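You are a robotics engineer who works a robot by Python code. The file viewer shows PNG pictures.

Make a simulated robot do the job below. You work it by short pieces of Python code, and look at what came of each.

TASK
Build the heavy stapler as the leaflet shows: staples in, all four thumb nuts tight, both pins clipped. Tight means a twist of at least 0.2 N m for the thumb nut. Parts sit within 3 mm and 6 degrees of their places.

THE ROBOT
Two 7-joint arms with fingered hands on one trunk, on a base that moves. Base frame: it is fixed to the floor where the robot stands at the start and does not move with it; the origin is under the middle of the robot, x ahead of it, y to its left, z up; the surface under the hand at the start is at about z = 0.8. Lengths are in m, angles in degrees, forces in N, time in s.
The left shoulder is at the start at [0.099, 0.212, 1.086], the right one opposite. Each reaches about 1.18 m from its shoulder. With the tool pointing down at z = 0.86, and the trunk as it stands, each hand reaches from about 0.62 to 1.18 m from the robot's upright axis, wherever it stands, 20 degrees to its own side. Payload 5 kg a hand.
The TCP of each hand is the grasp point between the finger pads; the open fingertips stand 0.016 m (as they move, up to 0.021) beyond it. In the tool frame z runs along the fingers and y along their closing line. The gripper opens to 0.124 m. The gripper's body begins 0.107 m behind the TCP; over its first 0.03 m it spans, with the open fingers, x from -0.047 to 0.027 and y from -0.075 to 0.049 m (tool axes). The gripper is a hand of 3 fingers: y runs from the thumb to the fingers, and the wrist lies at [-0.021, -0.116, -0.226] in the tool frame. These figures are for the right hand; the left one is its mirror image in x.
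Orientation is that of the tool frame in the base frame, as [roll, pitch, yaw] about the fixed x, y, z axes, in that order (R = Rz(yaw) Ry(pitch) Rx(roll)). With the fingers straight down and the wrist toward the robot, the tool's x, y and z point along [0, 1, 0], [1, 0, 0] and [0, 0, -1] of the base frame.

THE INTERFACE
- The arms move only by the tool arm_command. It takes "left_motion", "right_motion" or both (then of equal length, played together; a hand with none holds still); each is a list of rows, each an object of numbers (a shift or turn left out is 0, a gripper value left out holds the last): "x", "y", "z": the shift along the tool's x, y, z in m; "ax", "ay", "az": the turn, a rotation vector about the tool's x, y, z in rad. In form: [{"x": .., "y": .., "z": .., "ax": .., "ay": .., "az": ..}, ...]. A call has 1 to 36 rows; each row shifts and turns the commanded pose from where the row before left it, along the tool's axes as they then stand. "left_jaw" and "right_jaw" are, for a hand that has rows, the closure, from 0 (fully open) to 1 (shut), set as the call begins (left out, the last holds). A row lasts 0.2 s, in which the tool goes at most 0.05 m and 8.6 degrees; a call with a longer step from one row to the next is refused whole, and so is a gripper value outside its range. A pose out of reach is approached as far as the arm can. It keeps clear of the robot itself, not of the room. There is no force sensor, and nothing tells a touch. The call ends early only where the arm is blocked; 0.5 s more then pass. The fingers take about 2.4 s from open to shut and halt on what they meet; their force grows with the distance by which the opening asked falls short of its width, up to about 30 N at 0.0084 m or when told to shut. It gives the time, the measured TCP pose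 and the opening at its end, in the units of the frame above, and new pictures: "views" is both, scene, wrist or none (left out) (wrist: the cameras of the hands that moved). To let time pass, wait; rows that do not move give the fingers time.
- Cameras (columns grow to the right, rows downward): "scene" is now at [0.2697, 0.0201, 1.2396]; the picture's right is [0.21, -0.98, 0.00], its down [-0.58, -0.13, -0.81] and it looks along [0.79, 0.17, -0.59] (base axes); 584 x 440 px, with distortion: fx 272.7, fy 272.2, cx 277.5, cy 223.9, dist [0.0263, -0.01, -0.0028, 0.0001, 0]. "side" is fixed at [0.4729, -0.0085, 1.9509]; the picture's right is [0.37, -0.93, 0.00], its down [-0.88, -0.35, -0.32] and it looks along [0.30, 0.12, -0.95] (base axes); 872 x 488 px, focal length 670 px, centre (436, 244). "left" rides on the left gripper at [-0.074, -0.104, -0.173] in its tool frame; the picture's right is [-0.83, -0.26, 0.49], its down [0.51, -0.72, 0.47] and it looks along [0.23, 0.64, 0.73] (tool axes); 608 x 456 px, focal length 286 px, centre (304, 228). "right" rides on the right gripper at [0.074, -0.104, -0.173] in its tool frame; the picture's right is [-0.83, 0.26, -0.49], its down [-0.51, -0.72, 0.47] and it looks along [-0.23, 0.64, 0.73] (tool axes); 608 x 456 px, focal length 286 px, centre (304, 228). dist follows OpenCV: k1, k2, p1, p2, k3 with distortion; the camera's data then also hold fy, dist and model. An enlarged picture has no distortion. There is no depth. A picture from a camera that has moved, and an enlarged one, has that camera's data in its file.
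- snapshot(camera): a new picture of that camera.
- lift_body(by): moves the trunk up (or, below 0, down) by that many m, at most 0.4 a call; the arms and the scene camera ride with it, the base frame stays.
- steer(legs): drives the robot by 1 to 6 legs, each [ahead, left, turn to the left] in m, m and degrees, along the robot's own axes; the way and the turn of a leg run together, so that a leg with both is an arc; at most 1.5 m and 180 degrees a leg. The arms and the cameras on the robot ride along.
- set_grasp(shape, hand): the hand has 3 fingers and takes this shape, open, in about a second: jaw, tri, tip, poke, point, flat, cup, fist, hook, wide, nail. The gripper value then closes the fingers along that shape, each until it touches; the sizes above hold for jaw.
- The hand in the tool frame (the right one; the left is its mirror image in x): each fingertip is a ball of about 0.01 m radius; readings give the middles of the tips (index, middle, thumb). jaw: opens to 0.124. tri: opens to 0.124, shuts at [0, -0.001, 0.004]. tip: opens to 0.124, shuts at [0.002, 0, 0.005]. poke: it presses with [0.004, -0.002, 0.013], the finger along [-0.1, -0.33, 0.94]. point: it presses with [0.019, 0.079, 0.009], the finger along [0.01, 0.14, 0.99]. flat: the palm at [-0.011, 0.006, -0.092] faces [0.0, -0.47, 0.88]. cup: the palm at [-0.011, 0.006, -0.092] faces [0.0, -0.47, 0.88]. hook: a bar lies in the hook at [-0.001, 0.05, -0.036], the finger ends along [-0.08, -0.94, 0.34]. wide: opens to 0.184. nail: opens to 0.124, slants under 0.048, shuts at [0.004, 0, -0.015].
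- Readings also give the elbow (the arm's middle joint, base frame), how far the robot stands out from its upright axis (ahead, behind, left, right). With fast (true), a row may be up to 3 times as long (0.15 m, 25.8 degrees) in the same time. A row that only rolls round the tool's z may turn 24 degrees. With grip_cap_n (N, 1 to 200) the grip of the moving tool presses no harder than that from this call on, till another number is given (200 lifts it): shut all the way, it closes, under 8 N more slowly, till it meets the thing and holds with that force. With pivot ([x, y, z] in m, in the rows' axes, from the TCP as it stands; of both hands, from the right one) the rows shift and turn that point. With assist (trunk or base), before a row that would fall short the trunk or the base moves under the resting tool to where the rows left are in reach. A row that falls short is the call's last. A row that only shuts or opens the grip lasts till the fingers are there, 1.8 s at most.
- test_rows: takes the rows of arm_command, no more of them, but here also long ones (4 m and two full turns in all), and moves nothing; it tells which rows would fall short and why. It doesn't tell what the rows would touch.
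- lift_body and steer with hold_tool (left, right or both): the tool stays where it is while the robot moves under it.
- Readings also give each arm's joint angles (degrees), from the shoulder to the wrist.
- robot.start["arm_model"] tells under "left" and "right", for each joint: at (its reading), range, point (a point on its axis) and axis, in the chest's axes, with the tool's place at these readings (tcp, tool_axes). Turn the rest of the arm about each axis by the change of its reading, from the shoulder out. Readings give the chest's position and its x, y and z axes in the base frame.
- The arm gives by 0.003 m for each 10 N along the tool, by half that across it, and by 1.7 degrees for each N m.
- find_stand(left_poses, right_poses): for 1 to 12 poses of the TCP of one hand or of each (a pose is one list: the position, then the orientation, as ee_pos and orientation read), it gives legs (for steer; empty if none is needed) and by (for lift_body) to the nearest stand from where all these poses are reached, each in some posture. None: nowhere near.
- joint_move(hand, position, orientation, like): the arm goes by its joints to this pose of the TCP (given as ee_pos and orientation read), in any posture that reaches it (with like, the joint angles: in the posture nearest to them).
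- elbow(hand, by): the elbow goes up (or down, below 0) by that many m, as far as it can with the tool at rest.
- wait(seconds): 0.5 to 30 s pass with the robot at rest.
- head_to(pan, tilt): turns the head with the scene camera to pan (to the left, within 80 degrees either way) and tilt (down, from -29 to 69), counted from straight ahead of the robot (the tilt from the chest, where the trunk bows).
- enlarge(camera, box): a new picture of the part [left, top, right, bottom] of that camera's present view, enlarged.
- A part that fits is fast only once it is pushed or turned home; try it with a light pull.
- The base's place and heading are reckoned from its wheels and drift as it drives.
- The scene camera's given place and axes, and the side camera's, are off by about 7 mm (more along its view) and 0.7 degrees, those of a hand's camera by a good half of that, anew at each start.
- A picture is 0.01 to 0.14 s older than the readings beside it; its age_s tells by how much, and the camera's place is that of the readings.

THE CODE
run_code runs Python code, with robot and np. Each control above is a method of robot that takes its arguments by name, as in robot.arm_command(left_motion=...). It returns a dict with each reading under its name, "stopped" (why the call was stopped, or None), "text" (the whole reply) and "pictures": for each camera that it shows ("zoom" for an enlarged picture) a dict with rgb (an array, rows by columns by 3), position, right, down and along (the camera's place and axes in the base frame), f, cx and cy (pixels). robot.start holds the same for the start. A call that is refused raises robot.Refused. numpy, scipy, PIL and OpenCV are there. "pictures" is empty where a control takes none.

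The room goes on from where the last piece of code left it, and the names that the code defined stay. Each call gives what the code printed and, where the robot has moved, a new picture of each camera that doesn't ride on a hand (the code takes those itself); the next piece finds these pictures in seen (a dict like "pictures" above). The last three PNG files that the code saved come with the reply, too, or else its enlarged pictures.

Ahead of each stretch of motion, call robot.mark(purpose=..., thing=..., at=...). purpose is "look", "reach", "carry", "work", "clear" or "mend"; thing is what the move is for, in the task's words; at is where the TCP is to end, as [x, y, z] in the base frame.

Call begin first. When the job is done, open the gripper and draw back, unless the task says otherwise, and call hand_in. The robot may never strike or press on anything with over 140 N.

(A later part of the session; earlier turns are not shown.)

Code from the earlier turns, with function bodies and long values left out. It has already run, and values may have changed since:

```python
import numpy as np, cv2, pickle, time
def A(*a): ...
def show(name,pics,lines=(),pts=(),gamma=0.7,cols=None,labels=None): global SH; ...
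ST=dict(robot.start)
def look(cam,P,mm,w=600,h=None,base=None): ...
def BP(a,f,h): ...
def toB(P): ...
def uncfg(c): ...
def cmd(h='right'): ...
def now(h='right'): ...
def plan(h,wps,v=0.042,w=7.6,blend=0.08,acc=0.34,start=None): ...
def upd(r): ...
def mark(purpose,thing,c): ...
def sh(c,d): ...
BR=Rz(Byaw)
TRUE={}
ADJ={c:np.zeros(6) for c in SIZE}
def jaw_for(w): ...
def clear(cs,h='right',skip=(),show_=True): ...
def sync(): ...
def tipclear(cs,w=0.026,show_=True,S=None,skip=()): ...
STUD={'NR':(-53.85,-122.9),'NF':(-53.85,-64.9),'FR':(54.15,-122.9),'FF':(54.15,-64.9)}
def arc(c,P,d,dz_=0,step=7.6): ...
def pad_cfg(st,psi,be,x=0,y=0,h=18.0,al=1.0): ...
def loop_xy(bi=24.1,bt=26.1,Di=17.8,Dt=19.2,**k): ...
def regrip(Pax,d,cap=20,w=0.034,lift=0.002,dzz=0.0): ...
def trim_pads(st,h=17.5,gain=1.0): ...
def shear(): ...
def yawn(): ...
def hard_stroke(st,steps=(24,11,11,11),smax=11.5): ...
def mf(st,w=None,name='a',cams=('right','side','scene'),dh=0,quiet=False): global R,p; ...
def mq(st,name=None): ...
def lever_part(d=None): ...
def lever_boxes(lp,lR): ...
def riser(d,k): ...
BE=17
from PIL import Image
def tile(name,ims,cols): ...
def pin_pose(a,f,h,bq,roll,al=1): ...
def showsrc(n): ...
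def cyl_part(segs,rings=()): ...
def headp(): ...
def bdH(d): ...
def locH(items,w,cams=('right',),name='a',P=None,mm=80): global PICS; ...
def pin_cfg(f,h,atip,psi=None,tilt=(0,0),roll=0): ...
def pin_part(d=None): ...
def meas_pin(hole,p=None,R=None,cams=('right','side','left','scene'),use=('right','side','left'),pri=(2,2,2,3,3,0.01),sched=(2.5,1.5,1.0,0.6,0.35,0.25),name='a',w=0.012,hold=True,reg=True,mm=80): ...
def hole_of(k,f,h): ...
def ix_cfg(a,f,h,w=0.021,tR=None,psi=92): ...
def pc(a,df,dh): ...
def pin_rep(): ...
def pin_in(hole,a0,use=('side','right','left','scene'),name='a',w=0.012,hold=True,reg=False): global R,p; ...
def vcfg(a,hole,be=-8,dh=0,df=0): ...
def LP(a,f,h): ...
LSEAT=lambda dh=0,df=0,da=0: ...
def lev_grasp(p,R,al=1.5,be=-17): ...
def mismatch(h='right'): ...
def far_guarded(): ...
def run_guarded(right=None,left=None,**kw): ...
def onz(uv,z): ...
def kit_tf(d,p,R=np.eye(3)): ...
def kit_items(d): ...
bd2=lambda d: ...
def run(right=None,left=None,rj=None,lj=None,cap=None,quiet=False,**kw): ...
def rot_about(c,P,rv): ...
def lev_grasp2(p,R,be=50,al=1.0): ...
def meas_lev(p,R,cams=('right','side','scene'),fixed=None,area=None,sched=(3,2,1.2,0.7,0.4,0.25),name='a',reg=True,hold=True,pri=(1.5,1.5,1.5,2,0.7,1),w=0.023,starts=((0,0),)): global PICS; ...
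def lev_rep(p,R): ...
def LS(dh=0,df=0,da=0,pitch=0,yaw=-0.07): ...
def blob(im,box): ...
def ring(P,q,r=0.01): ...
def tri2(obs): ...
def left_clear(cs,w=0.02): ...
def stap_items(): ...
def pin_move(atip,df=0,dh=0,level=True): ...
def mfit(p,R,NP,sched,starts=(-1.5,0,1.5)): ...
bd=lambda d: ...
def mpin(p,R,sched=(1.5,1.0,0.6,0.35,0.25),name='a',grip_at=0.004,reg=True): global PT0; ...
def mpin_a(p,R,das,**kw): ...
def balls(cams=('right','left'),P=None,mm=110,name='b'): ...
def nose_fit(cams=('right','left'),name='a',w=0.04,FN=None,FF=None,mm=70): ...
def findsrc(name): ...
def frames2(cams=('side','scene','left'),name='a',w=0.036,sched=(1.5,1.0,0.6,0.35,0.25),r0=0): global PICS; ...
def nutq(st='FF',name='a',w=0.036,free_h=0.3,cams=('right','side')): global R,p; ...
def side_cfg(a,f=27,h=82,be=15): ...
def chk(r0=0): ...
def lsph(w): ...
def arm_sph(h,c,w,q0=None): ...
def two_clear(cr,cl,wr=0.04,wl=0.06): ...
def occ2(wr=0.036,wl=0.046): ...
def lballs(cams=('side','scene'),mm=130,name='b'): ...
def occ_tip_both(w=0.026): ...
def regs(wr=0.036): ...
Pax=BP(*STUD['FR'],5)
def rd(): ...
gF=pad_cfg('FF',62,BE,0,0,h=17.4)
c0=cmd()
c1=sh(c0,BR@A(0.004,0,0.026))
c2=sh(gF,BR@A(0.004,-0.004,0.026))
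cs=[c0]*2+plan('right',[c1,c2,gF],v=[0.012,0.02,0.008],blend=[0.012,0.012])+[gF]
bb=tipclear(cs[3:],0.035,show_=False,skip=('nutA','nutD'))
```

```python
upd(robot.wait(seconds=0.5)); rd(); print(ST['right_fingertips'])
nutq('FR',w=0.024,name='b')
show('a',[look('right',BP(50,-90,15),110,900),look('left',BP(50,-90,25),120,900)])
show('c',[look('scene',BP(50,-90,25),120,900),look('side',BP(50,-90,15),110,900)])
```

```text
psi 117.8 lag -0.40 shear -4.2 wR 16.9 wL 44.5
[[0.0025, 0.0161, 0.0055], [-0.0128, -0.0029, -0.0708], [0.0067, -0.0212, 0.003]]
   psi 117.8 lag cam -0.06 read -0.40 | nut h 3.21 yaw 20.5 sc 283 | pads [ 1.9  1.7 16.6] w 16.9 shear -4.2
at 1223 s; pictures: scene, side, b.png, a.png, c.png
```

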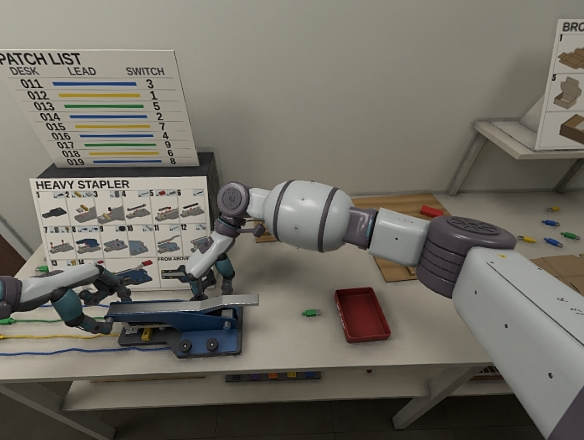

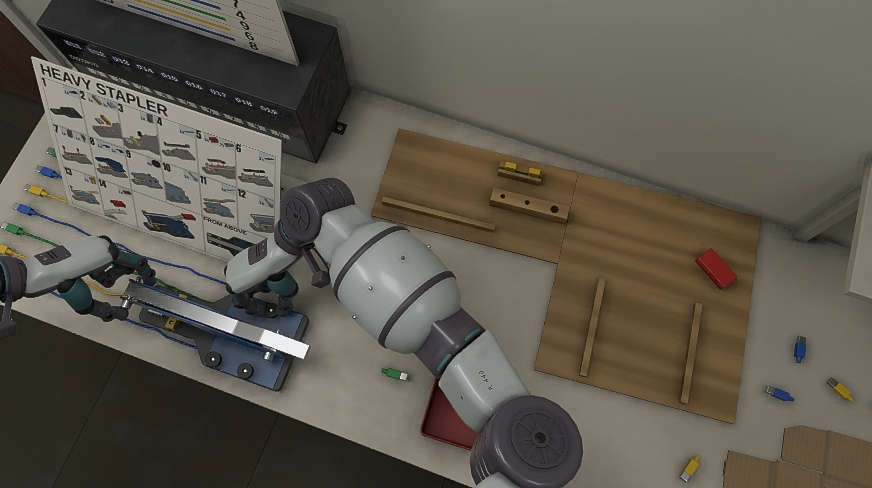

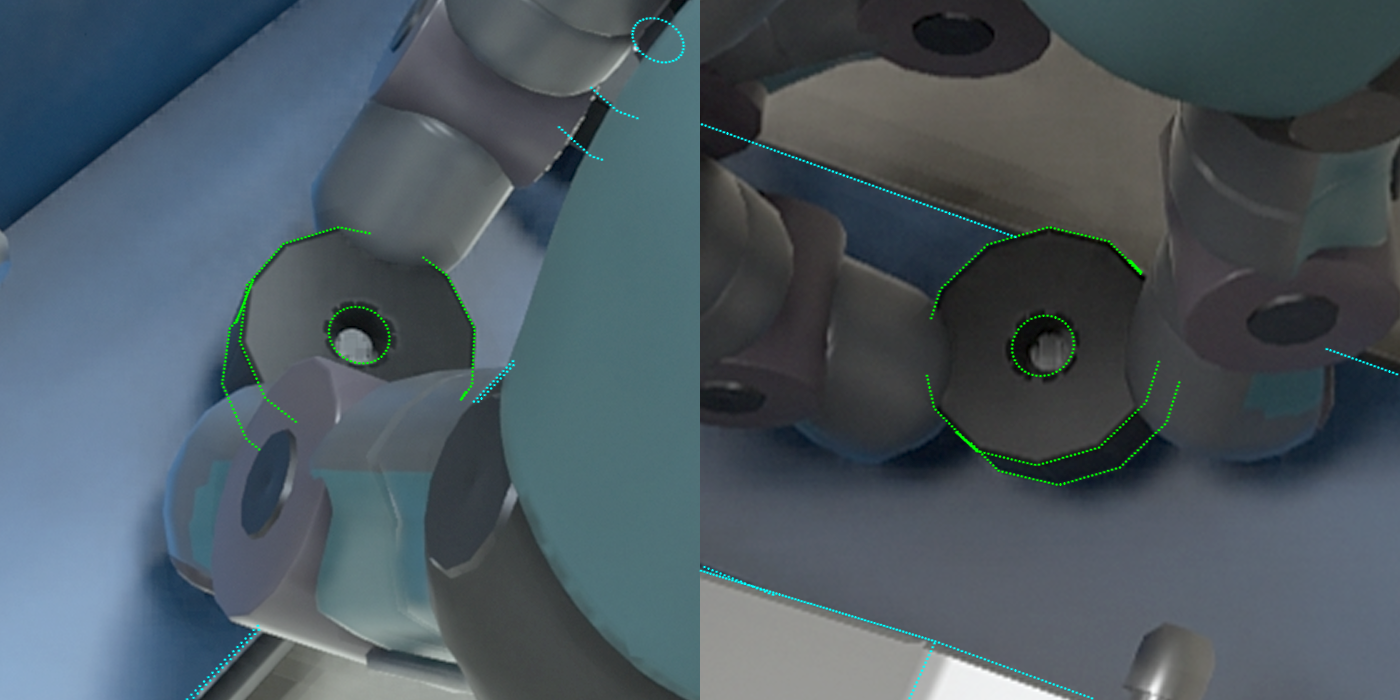

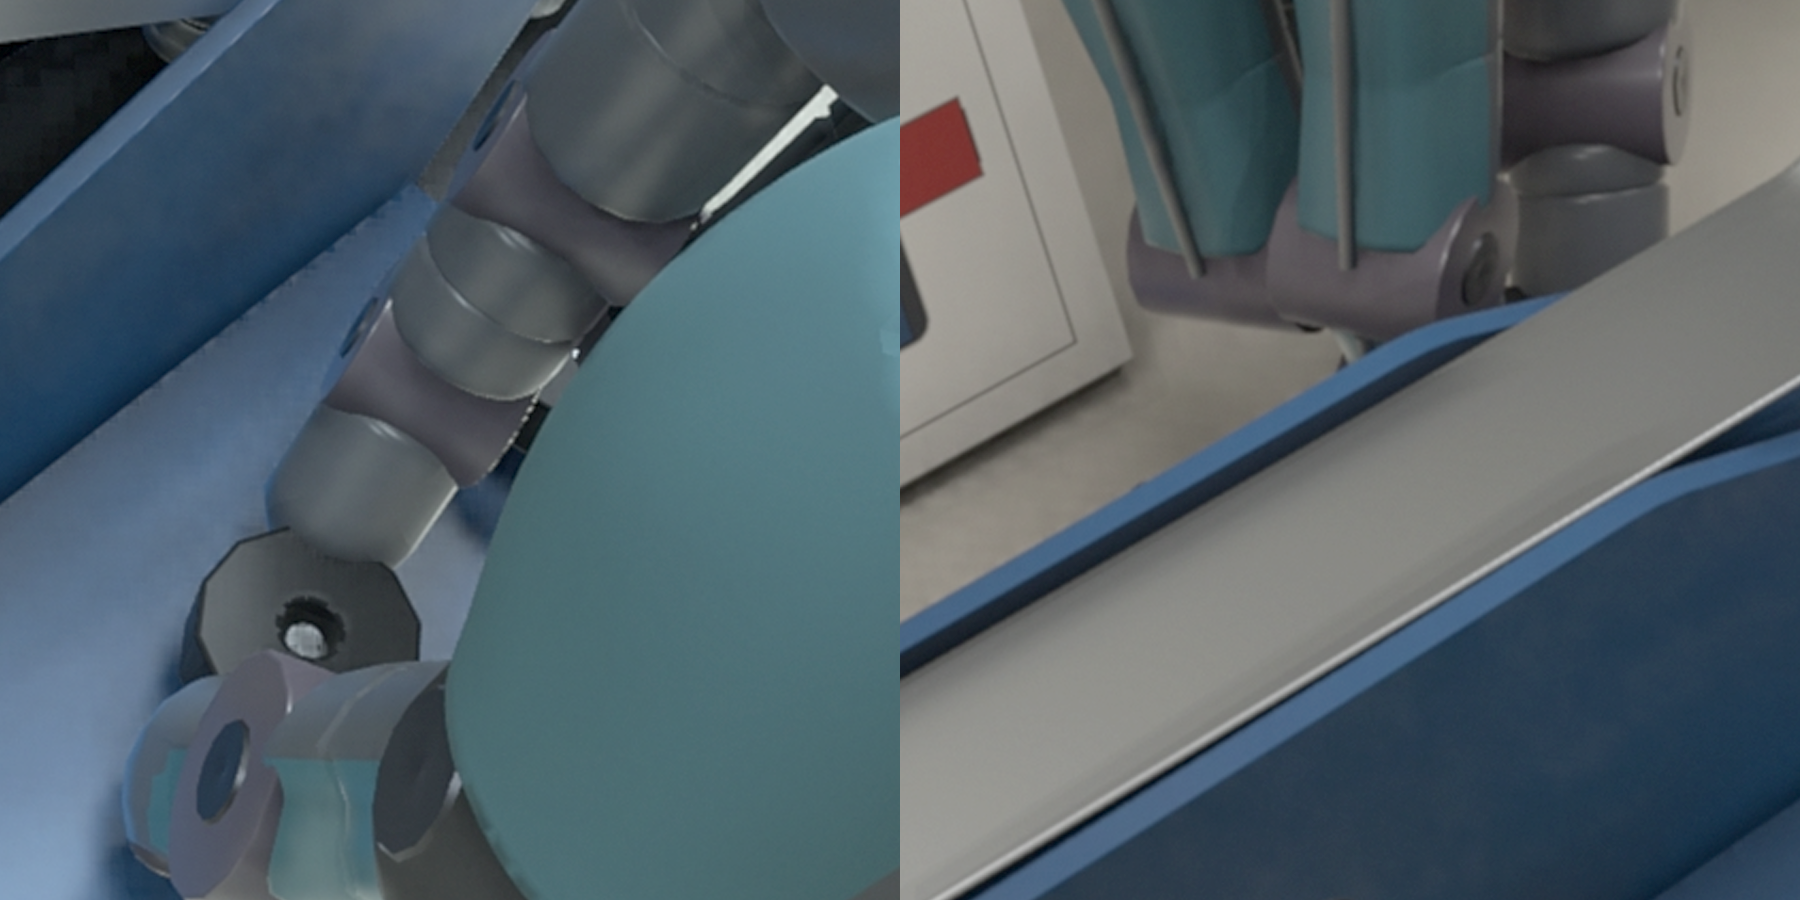

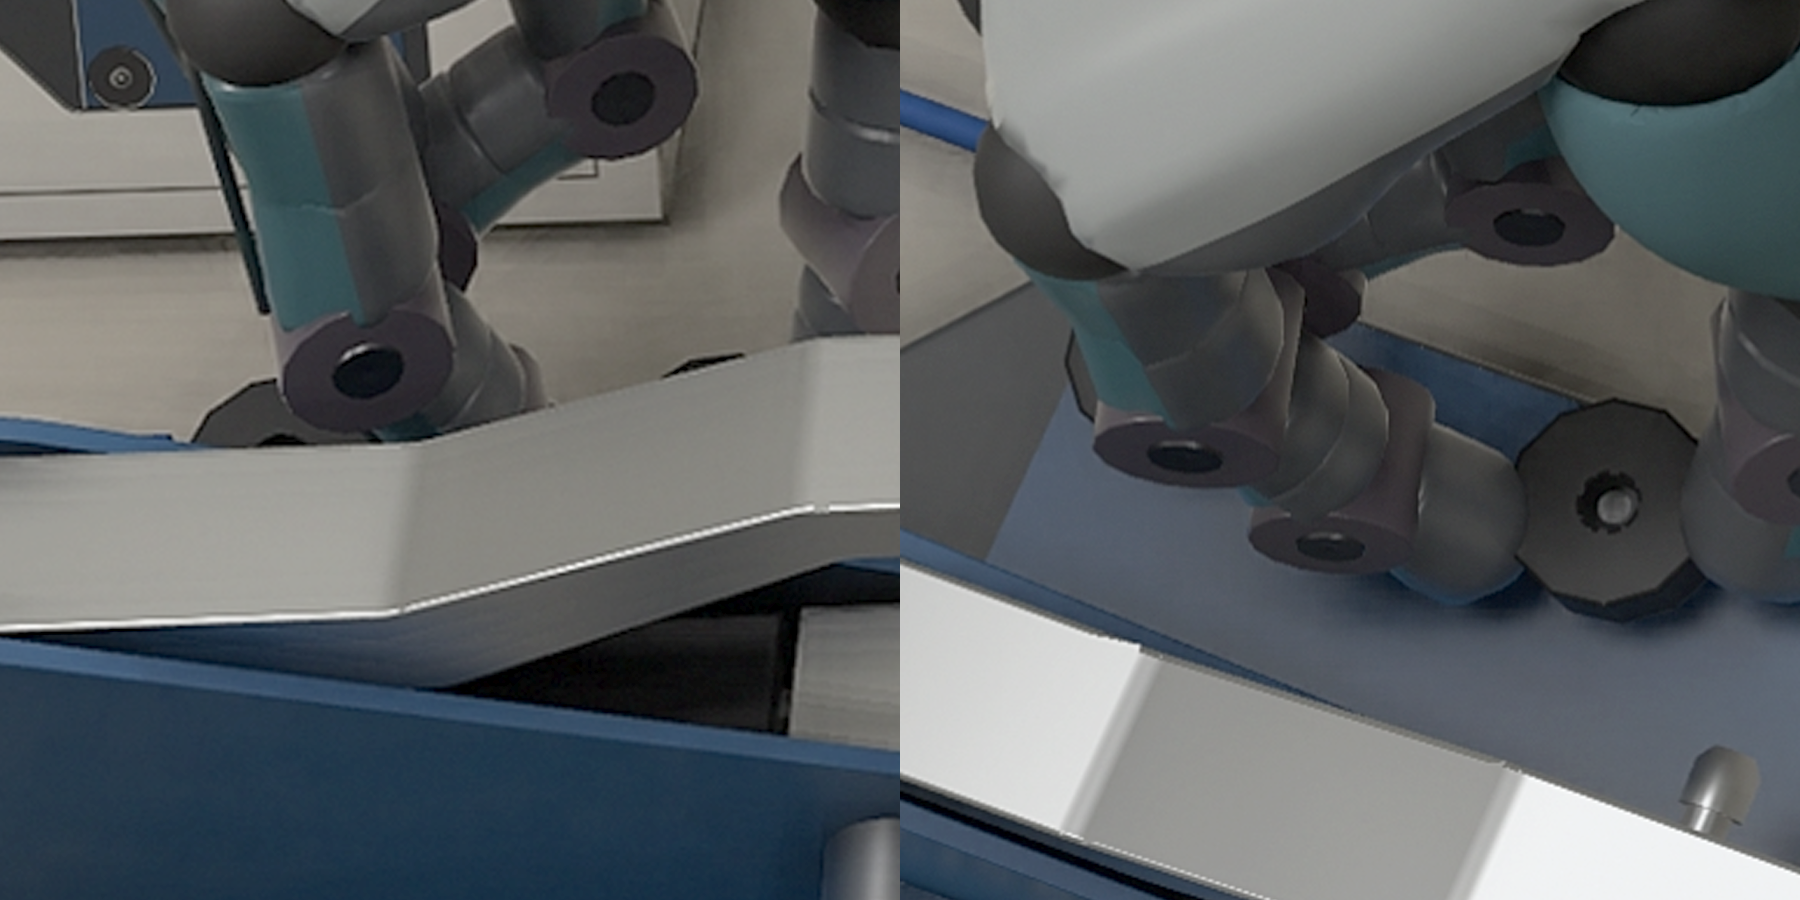

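```python
sync(); c0=cmd(); c1=sh(c0,BR@A(0.003,0,0.027)); c1[3]=108; c2=sh(gF,BR@A(0.003,-0.003,0.027)); c2[3]=66
cs=[c0]*2+plan('right',[c1,c2,gF],v=[0.012,0.02,0.008],blend=[0.012,0.012])+[gF]
mark('mend','thumb nut',gF); run(right=cs,rj=jaw_for(0.036),cap=8)
NUTY={'FR':[17.3,33]}
CUR='nutD'; nutq('FF',name='a'); print(ST['left_gripper_width'])
```

```text
right at [0.6104 0.3989 0.8353] [62.3  1.2 17.2] err mm/deg [-3.9 -0.6 -0.8  0.3  0.2  0.2] w 0.0366 q [ 92  24 -90 102  72 -44  21] elb [ 0.51 -0.18  1.1 ] t 1227.5
   psi 62.0 lag cam 0.33 read 0.32 | nut h 3.34 yaw 26.4 sc 304 | pads [-3.4 -1.4 18. ] w 36.6 shear 0.5
0.0441
at 1228 s; pictures: scene, side, a.png
```

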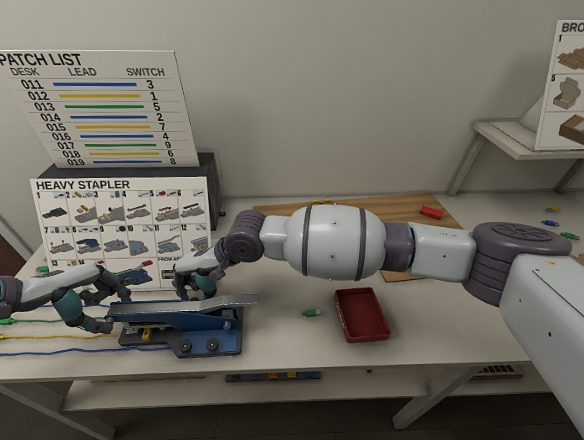

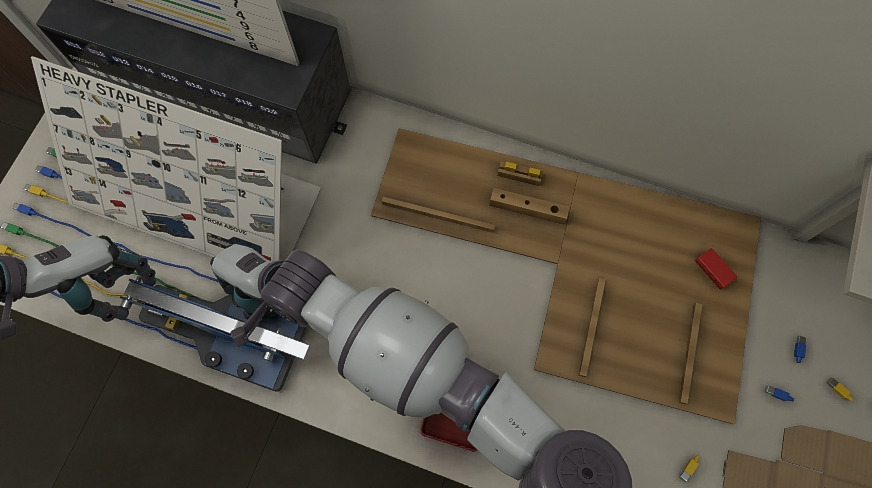

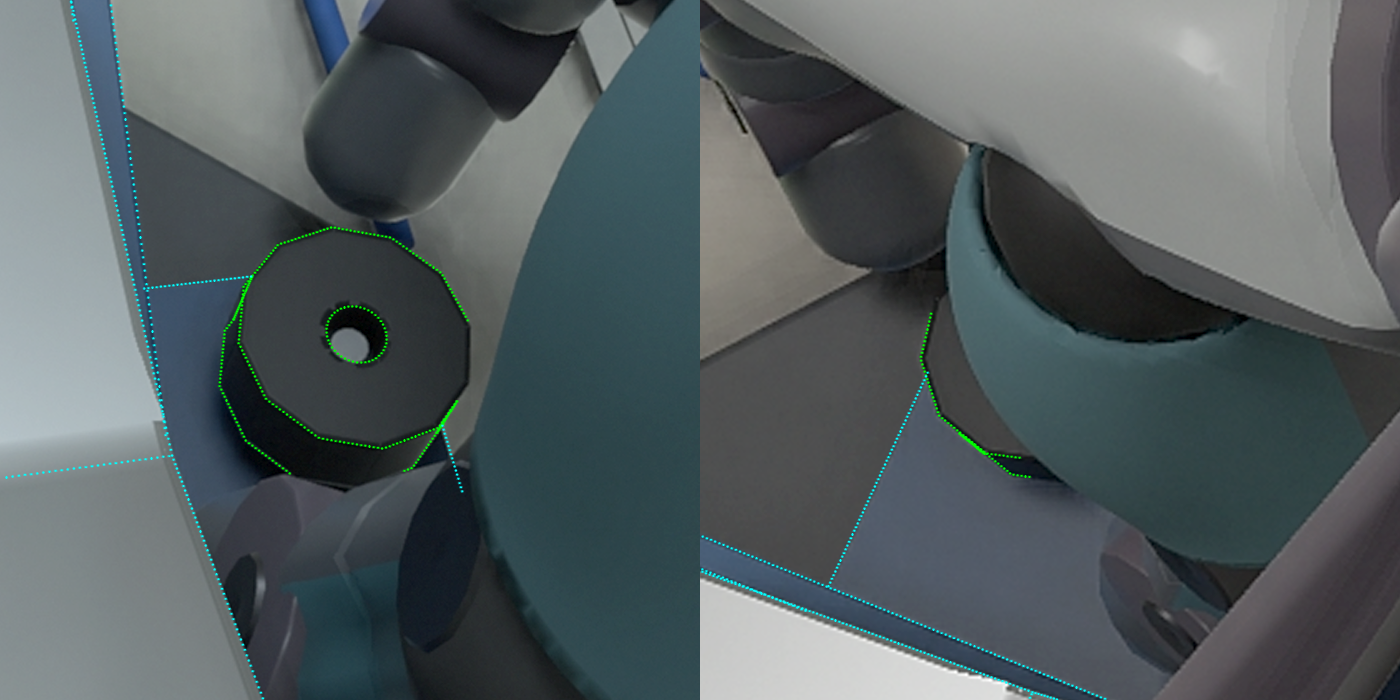

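```python
print(findsrc('loop_xy')); L=loop_xy(bi=24,bt=25,Di=17,Dt=18.2,th=49,n=6,out=5.8); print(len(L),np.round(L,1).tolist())
for ps in(88,92,96):
    cs=[pad_cfg('FF',ps,BE,x,y,h=18.0) for x,y in L]; b=tipclear(cs,0.029,show_=False,skip=('nutD',)); print(ps,{k:v for k,v in b.items() if v[0]<20},two_clear(cs,[cmd('left')],0.029,0.046)); clear(cs,skip=('lever','magazine','frameFseat','frameNseat'))
    cs=[pad_cfg('FR',ps,BE,x,y,h=18.0) for x,y in L]; b=tipclear(cs,0.029,show_=False,skip=('nutA',)); print(' FR',ps,{k:v for k,v in b.items() if v[0]<20})
```

```text
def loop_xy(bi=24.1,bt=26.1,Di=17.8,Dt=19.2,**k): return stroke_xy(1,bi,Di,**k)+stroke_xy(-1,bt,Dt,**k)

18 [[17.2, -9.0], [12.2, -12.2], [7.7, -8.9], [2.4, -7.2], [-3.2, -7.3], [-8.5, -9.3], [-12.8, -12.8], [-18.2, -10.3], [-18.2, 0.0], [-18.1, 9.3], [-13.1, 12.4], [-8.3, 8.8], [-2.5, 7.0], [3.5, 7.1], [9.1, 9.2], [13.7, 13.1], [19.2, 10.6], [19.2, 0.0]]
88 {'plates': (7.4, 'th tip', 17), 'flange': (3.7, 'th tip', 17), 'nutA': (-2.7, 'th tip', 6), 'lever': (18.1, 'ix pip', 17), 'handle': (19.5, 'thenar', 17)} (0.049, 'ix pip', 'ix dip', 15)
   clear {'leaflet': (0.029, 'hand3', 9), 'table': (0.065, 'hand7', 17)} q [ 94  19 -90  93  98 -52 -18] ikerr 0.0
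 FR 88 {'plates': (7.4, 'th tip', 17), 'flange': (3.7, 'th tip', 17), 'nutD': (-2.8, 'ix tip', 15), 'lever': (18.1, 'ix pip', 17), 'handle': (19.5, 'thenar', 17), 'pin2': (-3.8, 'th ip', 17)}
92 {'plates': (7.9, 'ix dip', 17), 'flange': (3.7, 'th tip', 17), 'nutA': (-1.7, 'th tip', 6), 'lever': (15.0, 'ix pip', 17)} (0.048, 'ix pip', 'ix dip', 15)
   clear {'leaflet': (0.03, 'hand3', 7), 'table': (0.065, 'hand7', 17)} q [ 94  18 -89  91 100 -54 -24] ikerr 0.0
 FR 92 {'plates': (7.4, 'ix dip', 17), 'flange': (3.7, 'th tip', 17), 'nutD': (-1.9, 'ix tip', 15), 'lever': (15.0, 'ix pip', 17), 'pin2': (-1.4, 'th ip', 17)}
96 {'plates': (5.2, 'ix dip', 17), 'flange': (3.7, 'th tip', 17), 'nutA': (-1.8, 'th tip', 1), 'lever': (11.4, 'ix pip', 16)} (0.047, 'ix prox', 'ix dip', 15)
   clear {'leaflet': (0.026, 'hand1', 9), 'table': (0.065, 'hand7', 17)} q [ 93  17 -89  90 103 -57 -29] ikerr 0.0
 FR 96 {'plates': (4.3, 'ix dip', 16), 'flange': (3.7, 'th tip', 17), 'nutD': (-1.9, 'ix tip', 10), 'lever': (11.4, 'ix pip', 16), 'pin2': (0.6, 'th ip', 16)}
at 1228 s; pictures: none, as the robot has not moved
```

```python
sync(); c1=pad_cfg('FF',90,BE,0,0,h=18.2); Lr=L[::-1]
run(right=plan('right',[c1],v=0.01)+[c1],rj=jaw_for(0.029),cap=6,quiet=True); nutq('FF',name=None,w=0.029,free_h=0.5); sync()
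cs=[pad_cfg('FF',90,BE,x,y,h=18.2) for x,y in [(9,0),(16,0)]+Lr*3+[(19,0),(10,0),(0,0),(0,0)]]
mark('mend','thumb nut',cs[-1]); run(right=cs); nutq('FF',name='a',w=0.029,free_h=1.0); print(ST['left_gripper_width'])
show('b',[look('side',BP(0,70,80),80,900,700),look('side',BP(50,-95,5),110,900,700)])
```

```text
psi 90.0 lag cam -0.11 read -0.24 | nut h 3.66 yaw 25.1 sc 394 | pads [ 0.8  0.5 18. ] w 29.8 shear 0.2
right at [0.6146 0.4004 0.8349] [89.9  1.5 17.2] err mm/deg [-0.2 -0.4 -2.1 -0.1  0.5  0.2] w 0.0299 q [ 93  18 -87  89 100 -55 -24] elb [ 0.53 -0.13  1.09] t 1242.1
   psi 90.0 lag cam 0.02 read -0.10 | nut h 3.64 yaw 26.0 sc 444 | pads [ 0.9 -0.7 18.1] w 29.9 shear 2.2
0.0423
at 1242 s; pictures: scene, side, a.png, b.png
```

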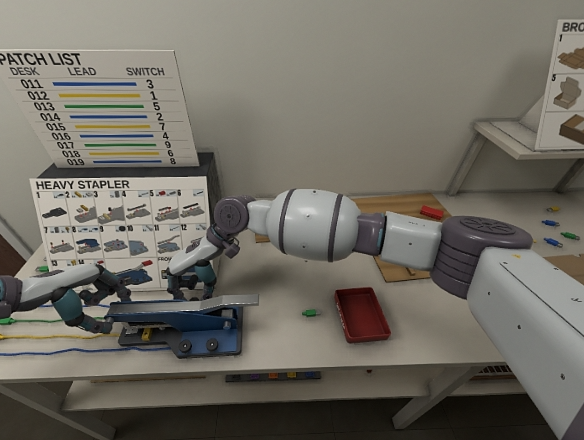

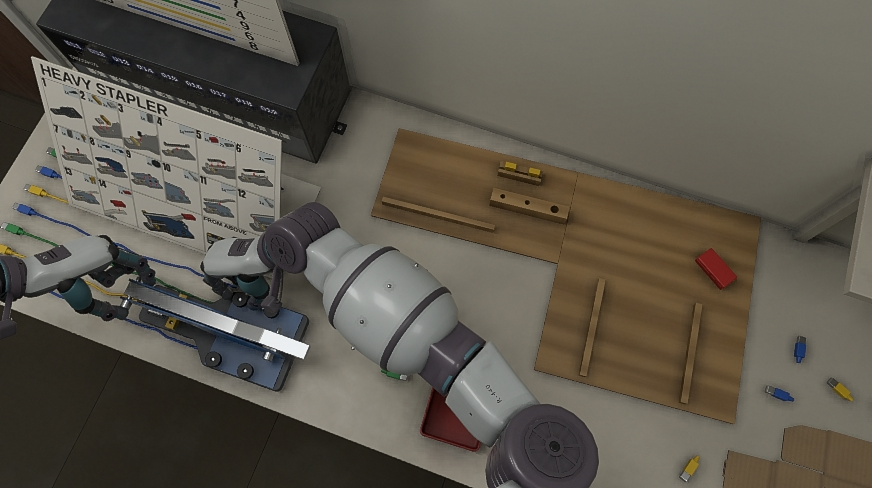

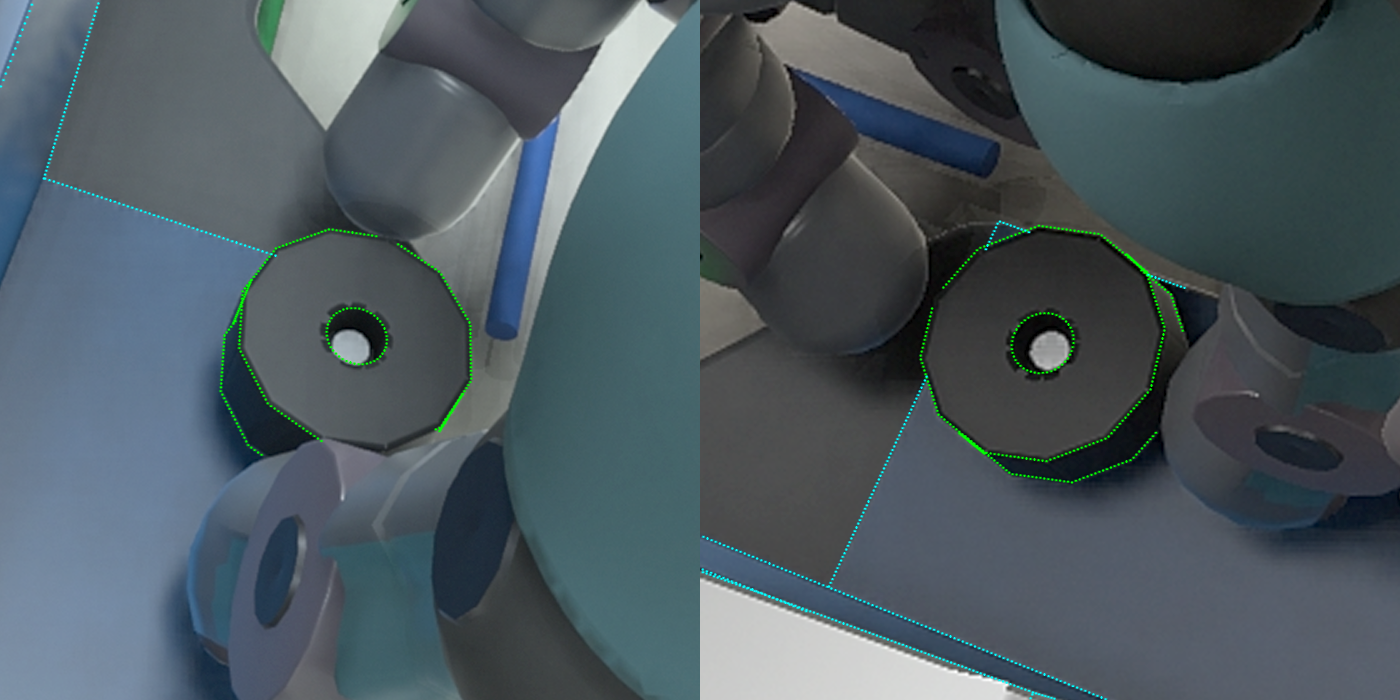

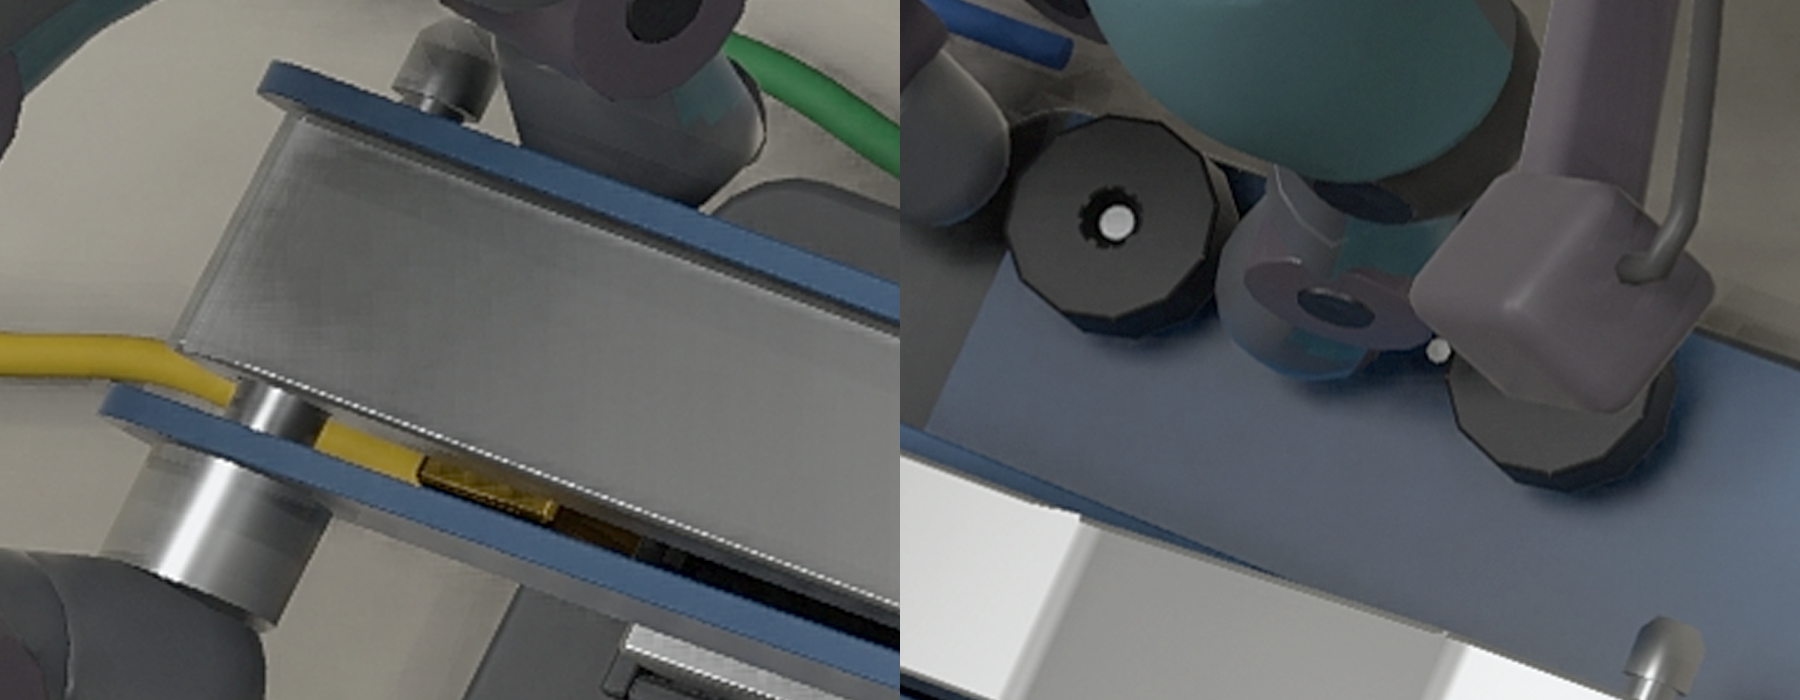

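```python
sync(); Pax=BP(*STUD['FF'],5)
c=pad_cfg('FF',90,BE,0,0,h=16.9); mark('mend','thumb nut',c); run(right=[c]*2,rj=1.0,cap=26,quiet=True)
run(right=arc(cmd(),Pax,22),quiet=True); nutq('FF',name=None,w=0.024); rd()
regrip(Pax,-50,cap=26); nutq('FF',name=None,w=0.024)
run(right=arc(cmd(),Pax,25),quiet=True); nutq('FF',name=None,w=0.024); rd()
run(right=arc(cmd(),Pax,25),quiet=True); nutq('FF',name='a',w=0.024); rd()
show('b',[look('side',BP(0,70,80),80,900,700),look('side',BP(50,-95,5),110,900,700)])
```

```text
psi 112.0 lag cam -0.22 read -0.34 | nut h 3.47 yaw 7.3 sc 302 | pads [ 1.8  0.4 16.9] w 19.7 shear -2.2
   psi 112.0 lag -0.34 shear -2.2 wR 19.7 wL 42.1
   psi 62.0 lag cam 0.03 read -0.10 | nut h 3.40 yaw 9.9 sc 204 | pads [-1.4 -0.9 16.9] w 19.3 shear 1.5
   psi 87.0 lag cam -0.23 read -0.35 | nut h 3.58 yaw 9.2 sc 209 | pads [-2.8  0.1 15.9] w 19.3 shear -3.5
   psi 87.0 lag -0.35 shear -3.5 wR 19.3 wL 41.7
   psi 112.0 lag cam -0.61 read -0.65 | nut h 3.30 yaw 5.1 sc 295 | pads [-3.3 -1.4 16. ] w 19.2 shear -2.4
   psi 112.0 lag -0.65 shear -2.4 wR 19.2 wL 41.9
at 1252 s; pictures: scene, side, a.png, b.png
```

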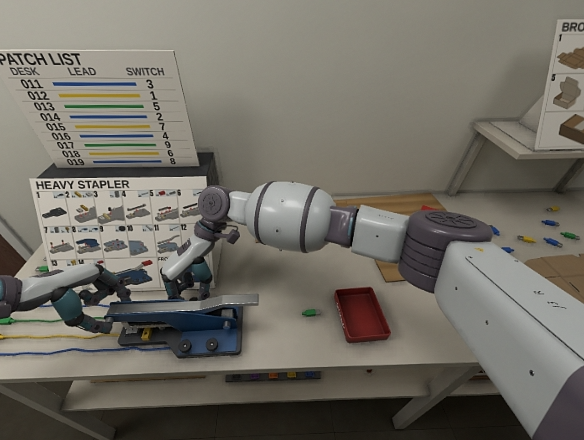

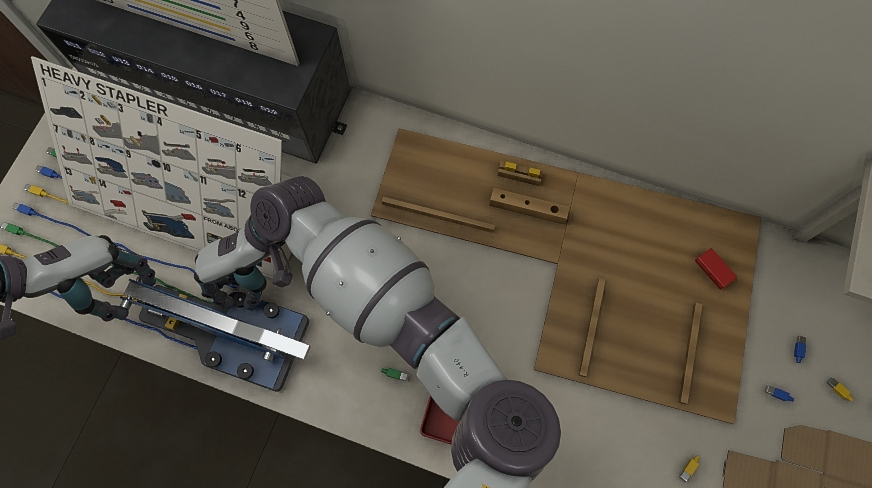

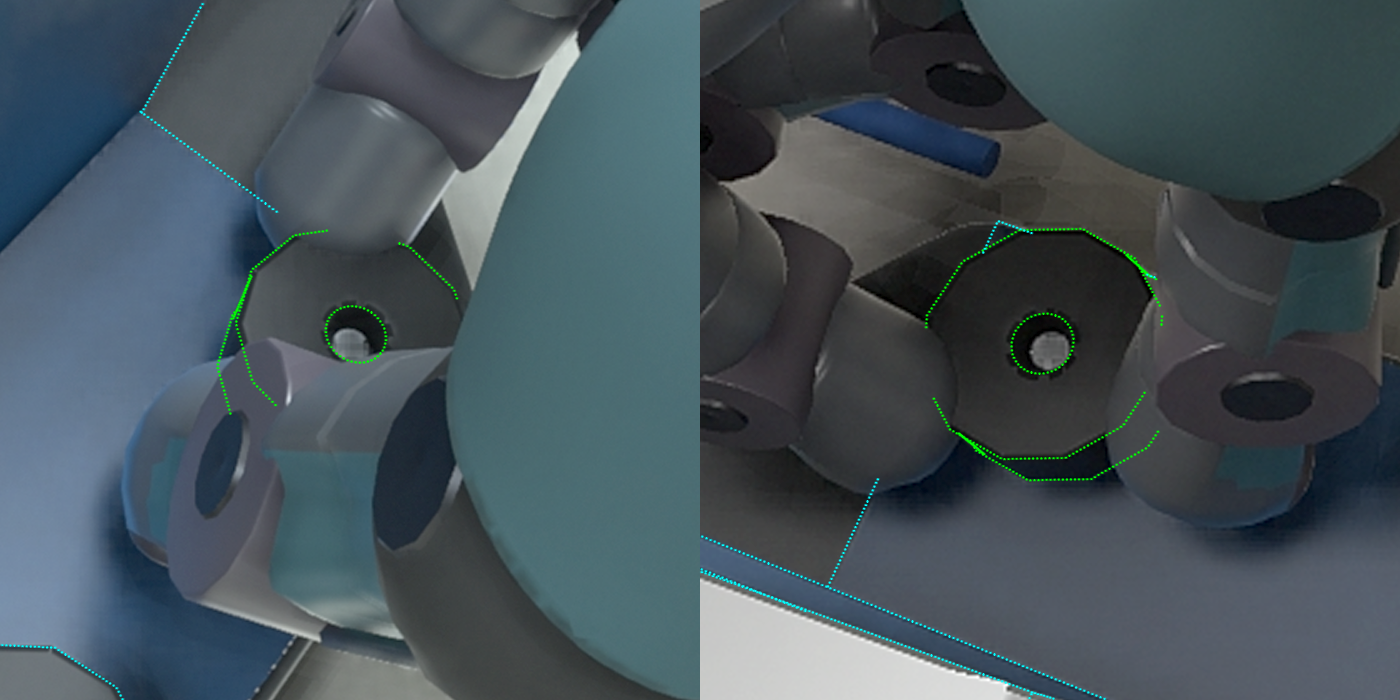

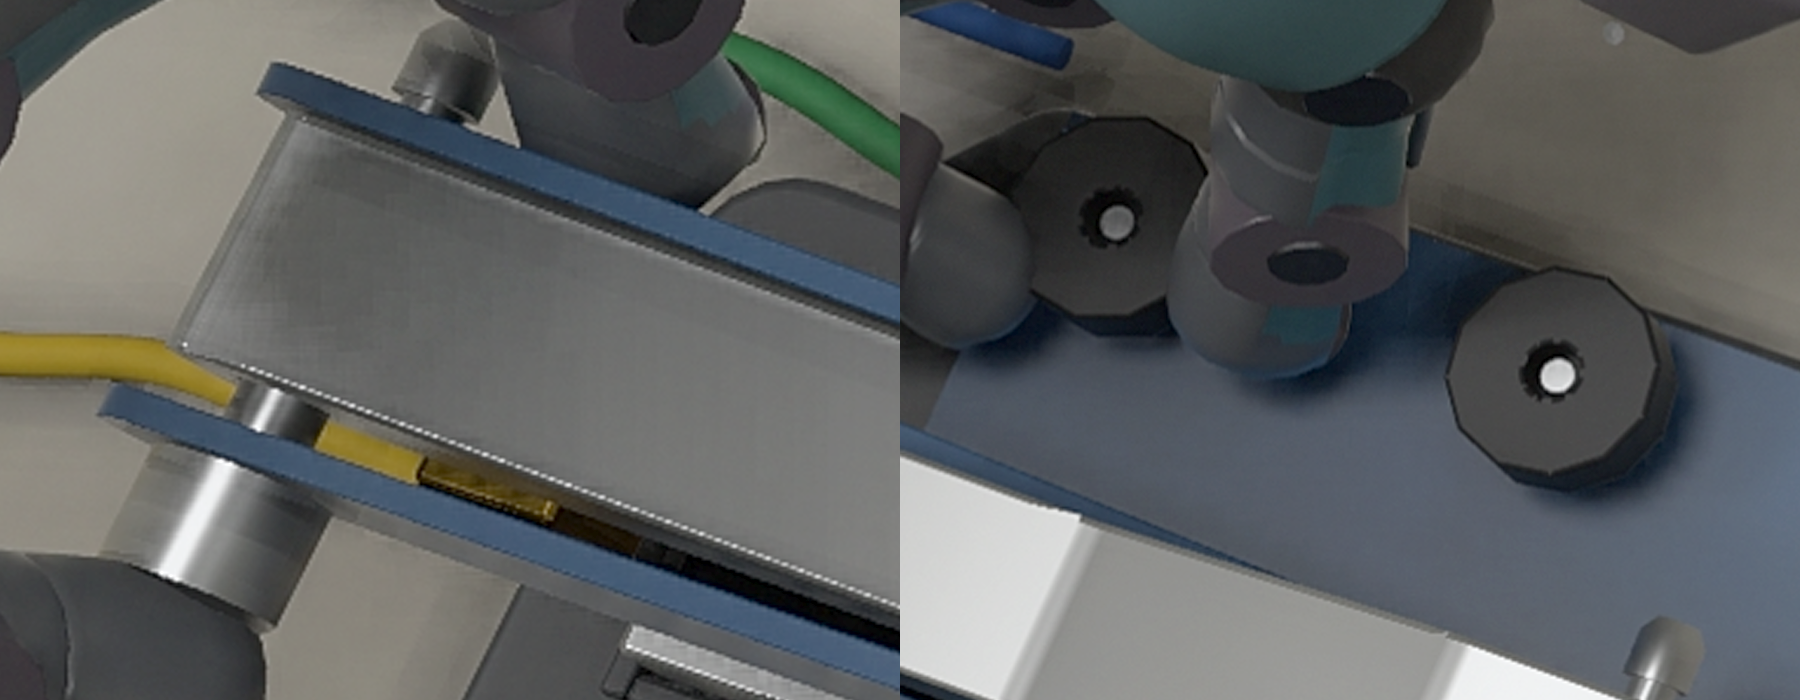

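```python
from scipy.ndimage import map_coordinates
def gauge(show_=True):
    ADJ['side']=np.zeros(6); out=[]
    q=look('side',BP(0,25,90),170,1400,900); im=q.rgb.astype(float); bl=im[...,2]-im[...,0]
    for f0,f1 in((87,91),(10,40),(-40,-20)):
        row=[]
        for s in(-1,1):
            aa=np.arange(-7,7,0.05)+s*14.5; pr=[]
            for f in np.linspace(f0,f1,15):
                uv=np.array([q.proj(BP(a,f,90 if f<86 else 89)) for a in aa[[0,-1]]]); u=np.linspace(uv[0,0],uv[1,0],len(aa)); v=np.linspace(uv[0,1],uv[1,1],len(aa))
                pr.append(map_coordinates(bl,[v,u],order=1))
            pr=np.mean(pr,0); k=pr.argmax(); top=np.median(pr[max(0,k-10):k+10]); bg=np.median(pr[-30:]); j=k+np.argmax(pr[k:]<(top+bg)/2)
            row.append(np.interp((top+bg)/2,[pr[j],pr[j-1]],[aa[j],aa[j-1]]))
        out.append(row)
    out=np.array(out)
    if show_: print('   gauge near-inner/far-outer: nose %.2f %.2f | mid %.2f %.2f | back %.2f %.2f'%tuple(out.ravel()))
    return out,q
g0,q=gauge(); g0,q=gauge(); show('a',[q])
import glob,os
fs=sorted(glob.glob('/workdir/runs/start0/*_zoom.png'),key=lambda s:int(os.path.basename(s).split('_')[0])); print(len(fs),fs[-3:]); print(Image.open(fs[-1]).info)
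```

```text
gauge near-inner/far-outer: nose -12.50 18.17 | mid -12.42 17.37 | back -12.26 16.64
   gauge near-inner/far-outer: nose -12.50 18.18 | mid -12.42 17.37 | back -12.26 16.63
0 []
Traceback (most recent call last):
  File "code462", line 20, in <module>
    fs=sorted(glob.glob('/workdir/runs/start0/*_zoom.png'),key=lambda s:int(os.path.basename(s).split('_')[0])); print(len(fs),fs[-3:]); print(Image.open(fs[-1]).info)
                                                                                                                                                          ~~^^^^
IndexError: list index out of range
at 1252 s; pictures: a.png
```

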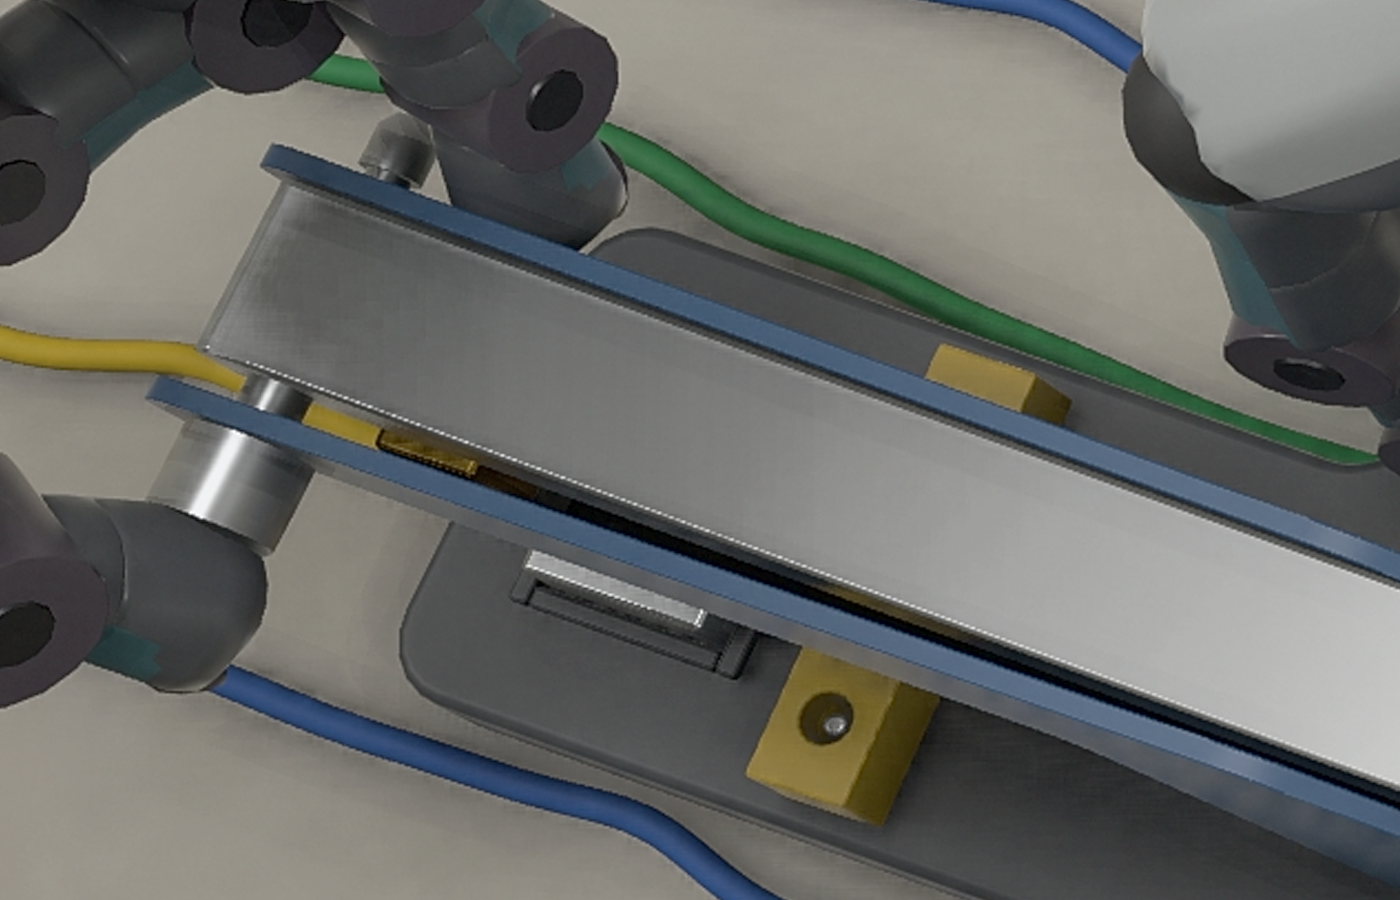

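```python
def recentre(st,k=0.7):
    """shift my idea of the axis by what the hand camera shows"""
    global Pax
    TRUE['right']=(cmd()[:3]+(TRUE['right'][0]-cmd()[:3])*k,uncfg(cmd())[1]); sync(); Pax=BP(*STUD[st],5)
def regrip2(st,psi,h=16.8,cap=26,w=0.034):
    c=cmd(); g=pad_cfg(st,psi,BE,0,0,h=h); a=arc(c,Pax,psi-c[3]); n=len(a); e=g[:3]-a[-1][:3]
    a=[sh(x,e*min(1,(k+1)/(n-2))+A(0,0,0.002*np.sin(np.pi*min(1,(k+1)/n))**0.5 if k<n-1 else 0)) for k,x in enumerate(a)]
    run(right=[c]*2+a,rj=jaw_for(w),quiet=True); run(right=[cmd()]*3,rj=1.0,cap=cap,quiet=True)
recentre('FF',0.5); regrip2('FF',64); nutq('FF',name='b',w=0.024)
for d in(16,16,16):
    run(right=arc(cmd(),Pax,d),quiet=True); nutq('FF',name='a',w=0.024)
g,q=gauge(); rd()
```

```text
psi 64.0 lag cam 0.06 read -0.00 | nut h 3.39 yaw 5.7 sc 205 | pads [ 1. -0. 17.] w 19.1 shear 3.3
   psi 80.0 lag cam -0.04 read -0.32 | nut h 3.54 yaw 6.8 sc 254 | pads [ 2.4  0.2 16. ] w 18.6 shear -0.6
   psi 96.0 lag cam -0.03 read -0.07 | nut h 3.57 yaw 25.3 sc 342 | pads [ 1.4  0.2 16.9] w 17.4 shear 0.6
   psi 112.0 lag cam -0.01 read -0.14 | nut h 3.47 yaw 14.2 sc 297 | pads [ 1.4  0.6 17.2] w 17.8 shear 1.1
   gauge near-inner/far-outer: nose -12.52 18.17 | mid -12.44 17.37 | back -12.27 16.63
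   psi 112.0 lag -0.14 shear 1.1 wR 17.8 wL 43.8
at 1261 s; pictures: scene, side, b.png, a.png
```

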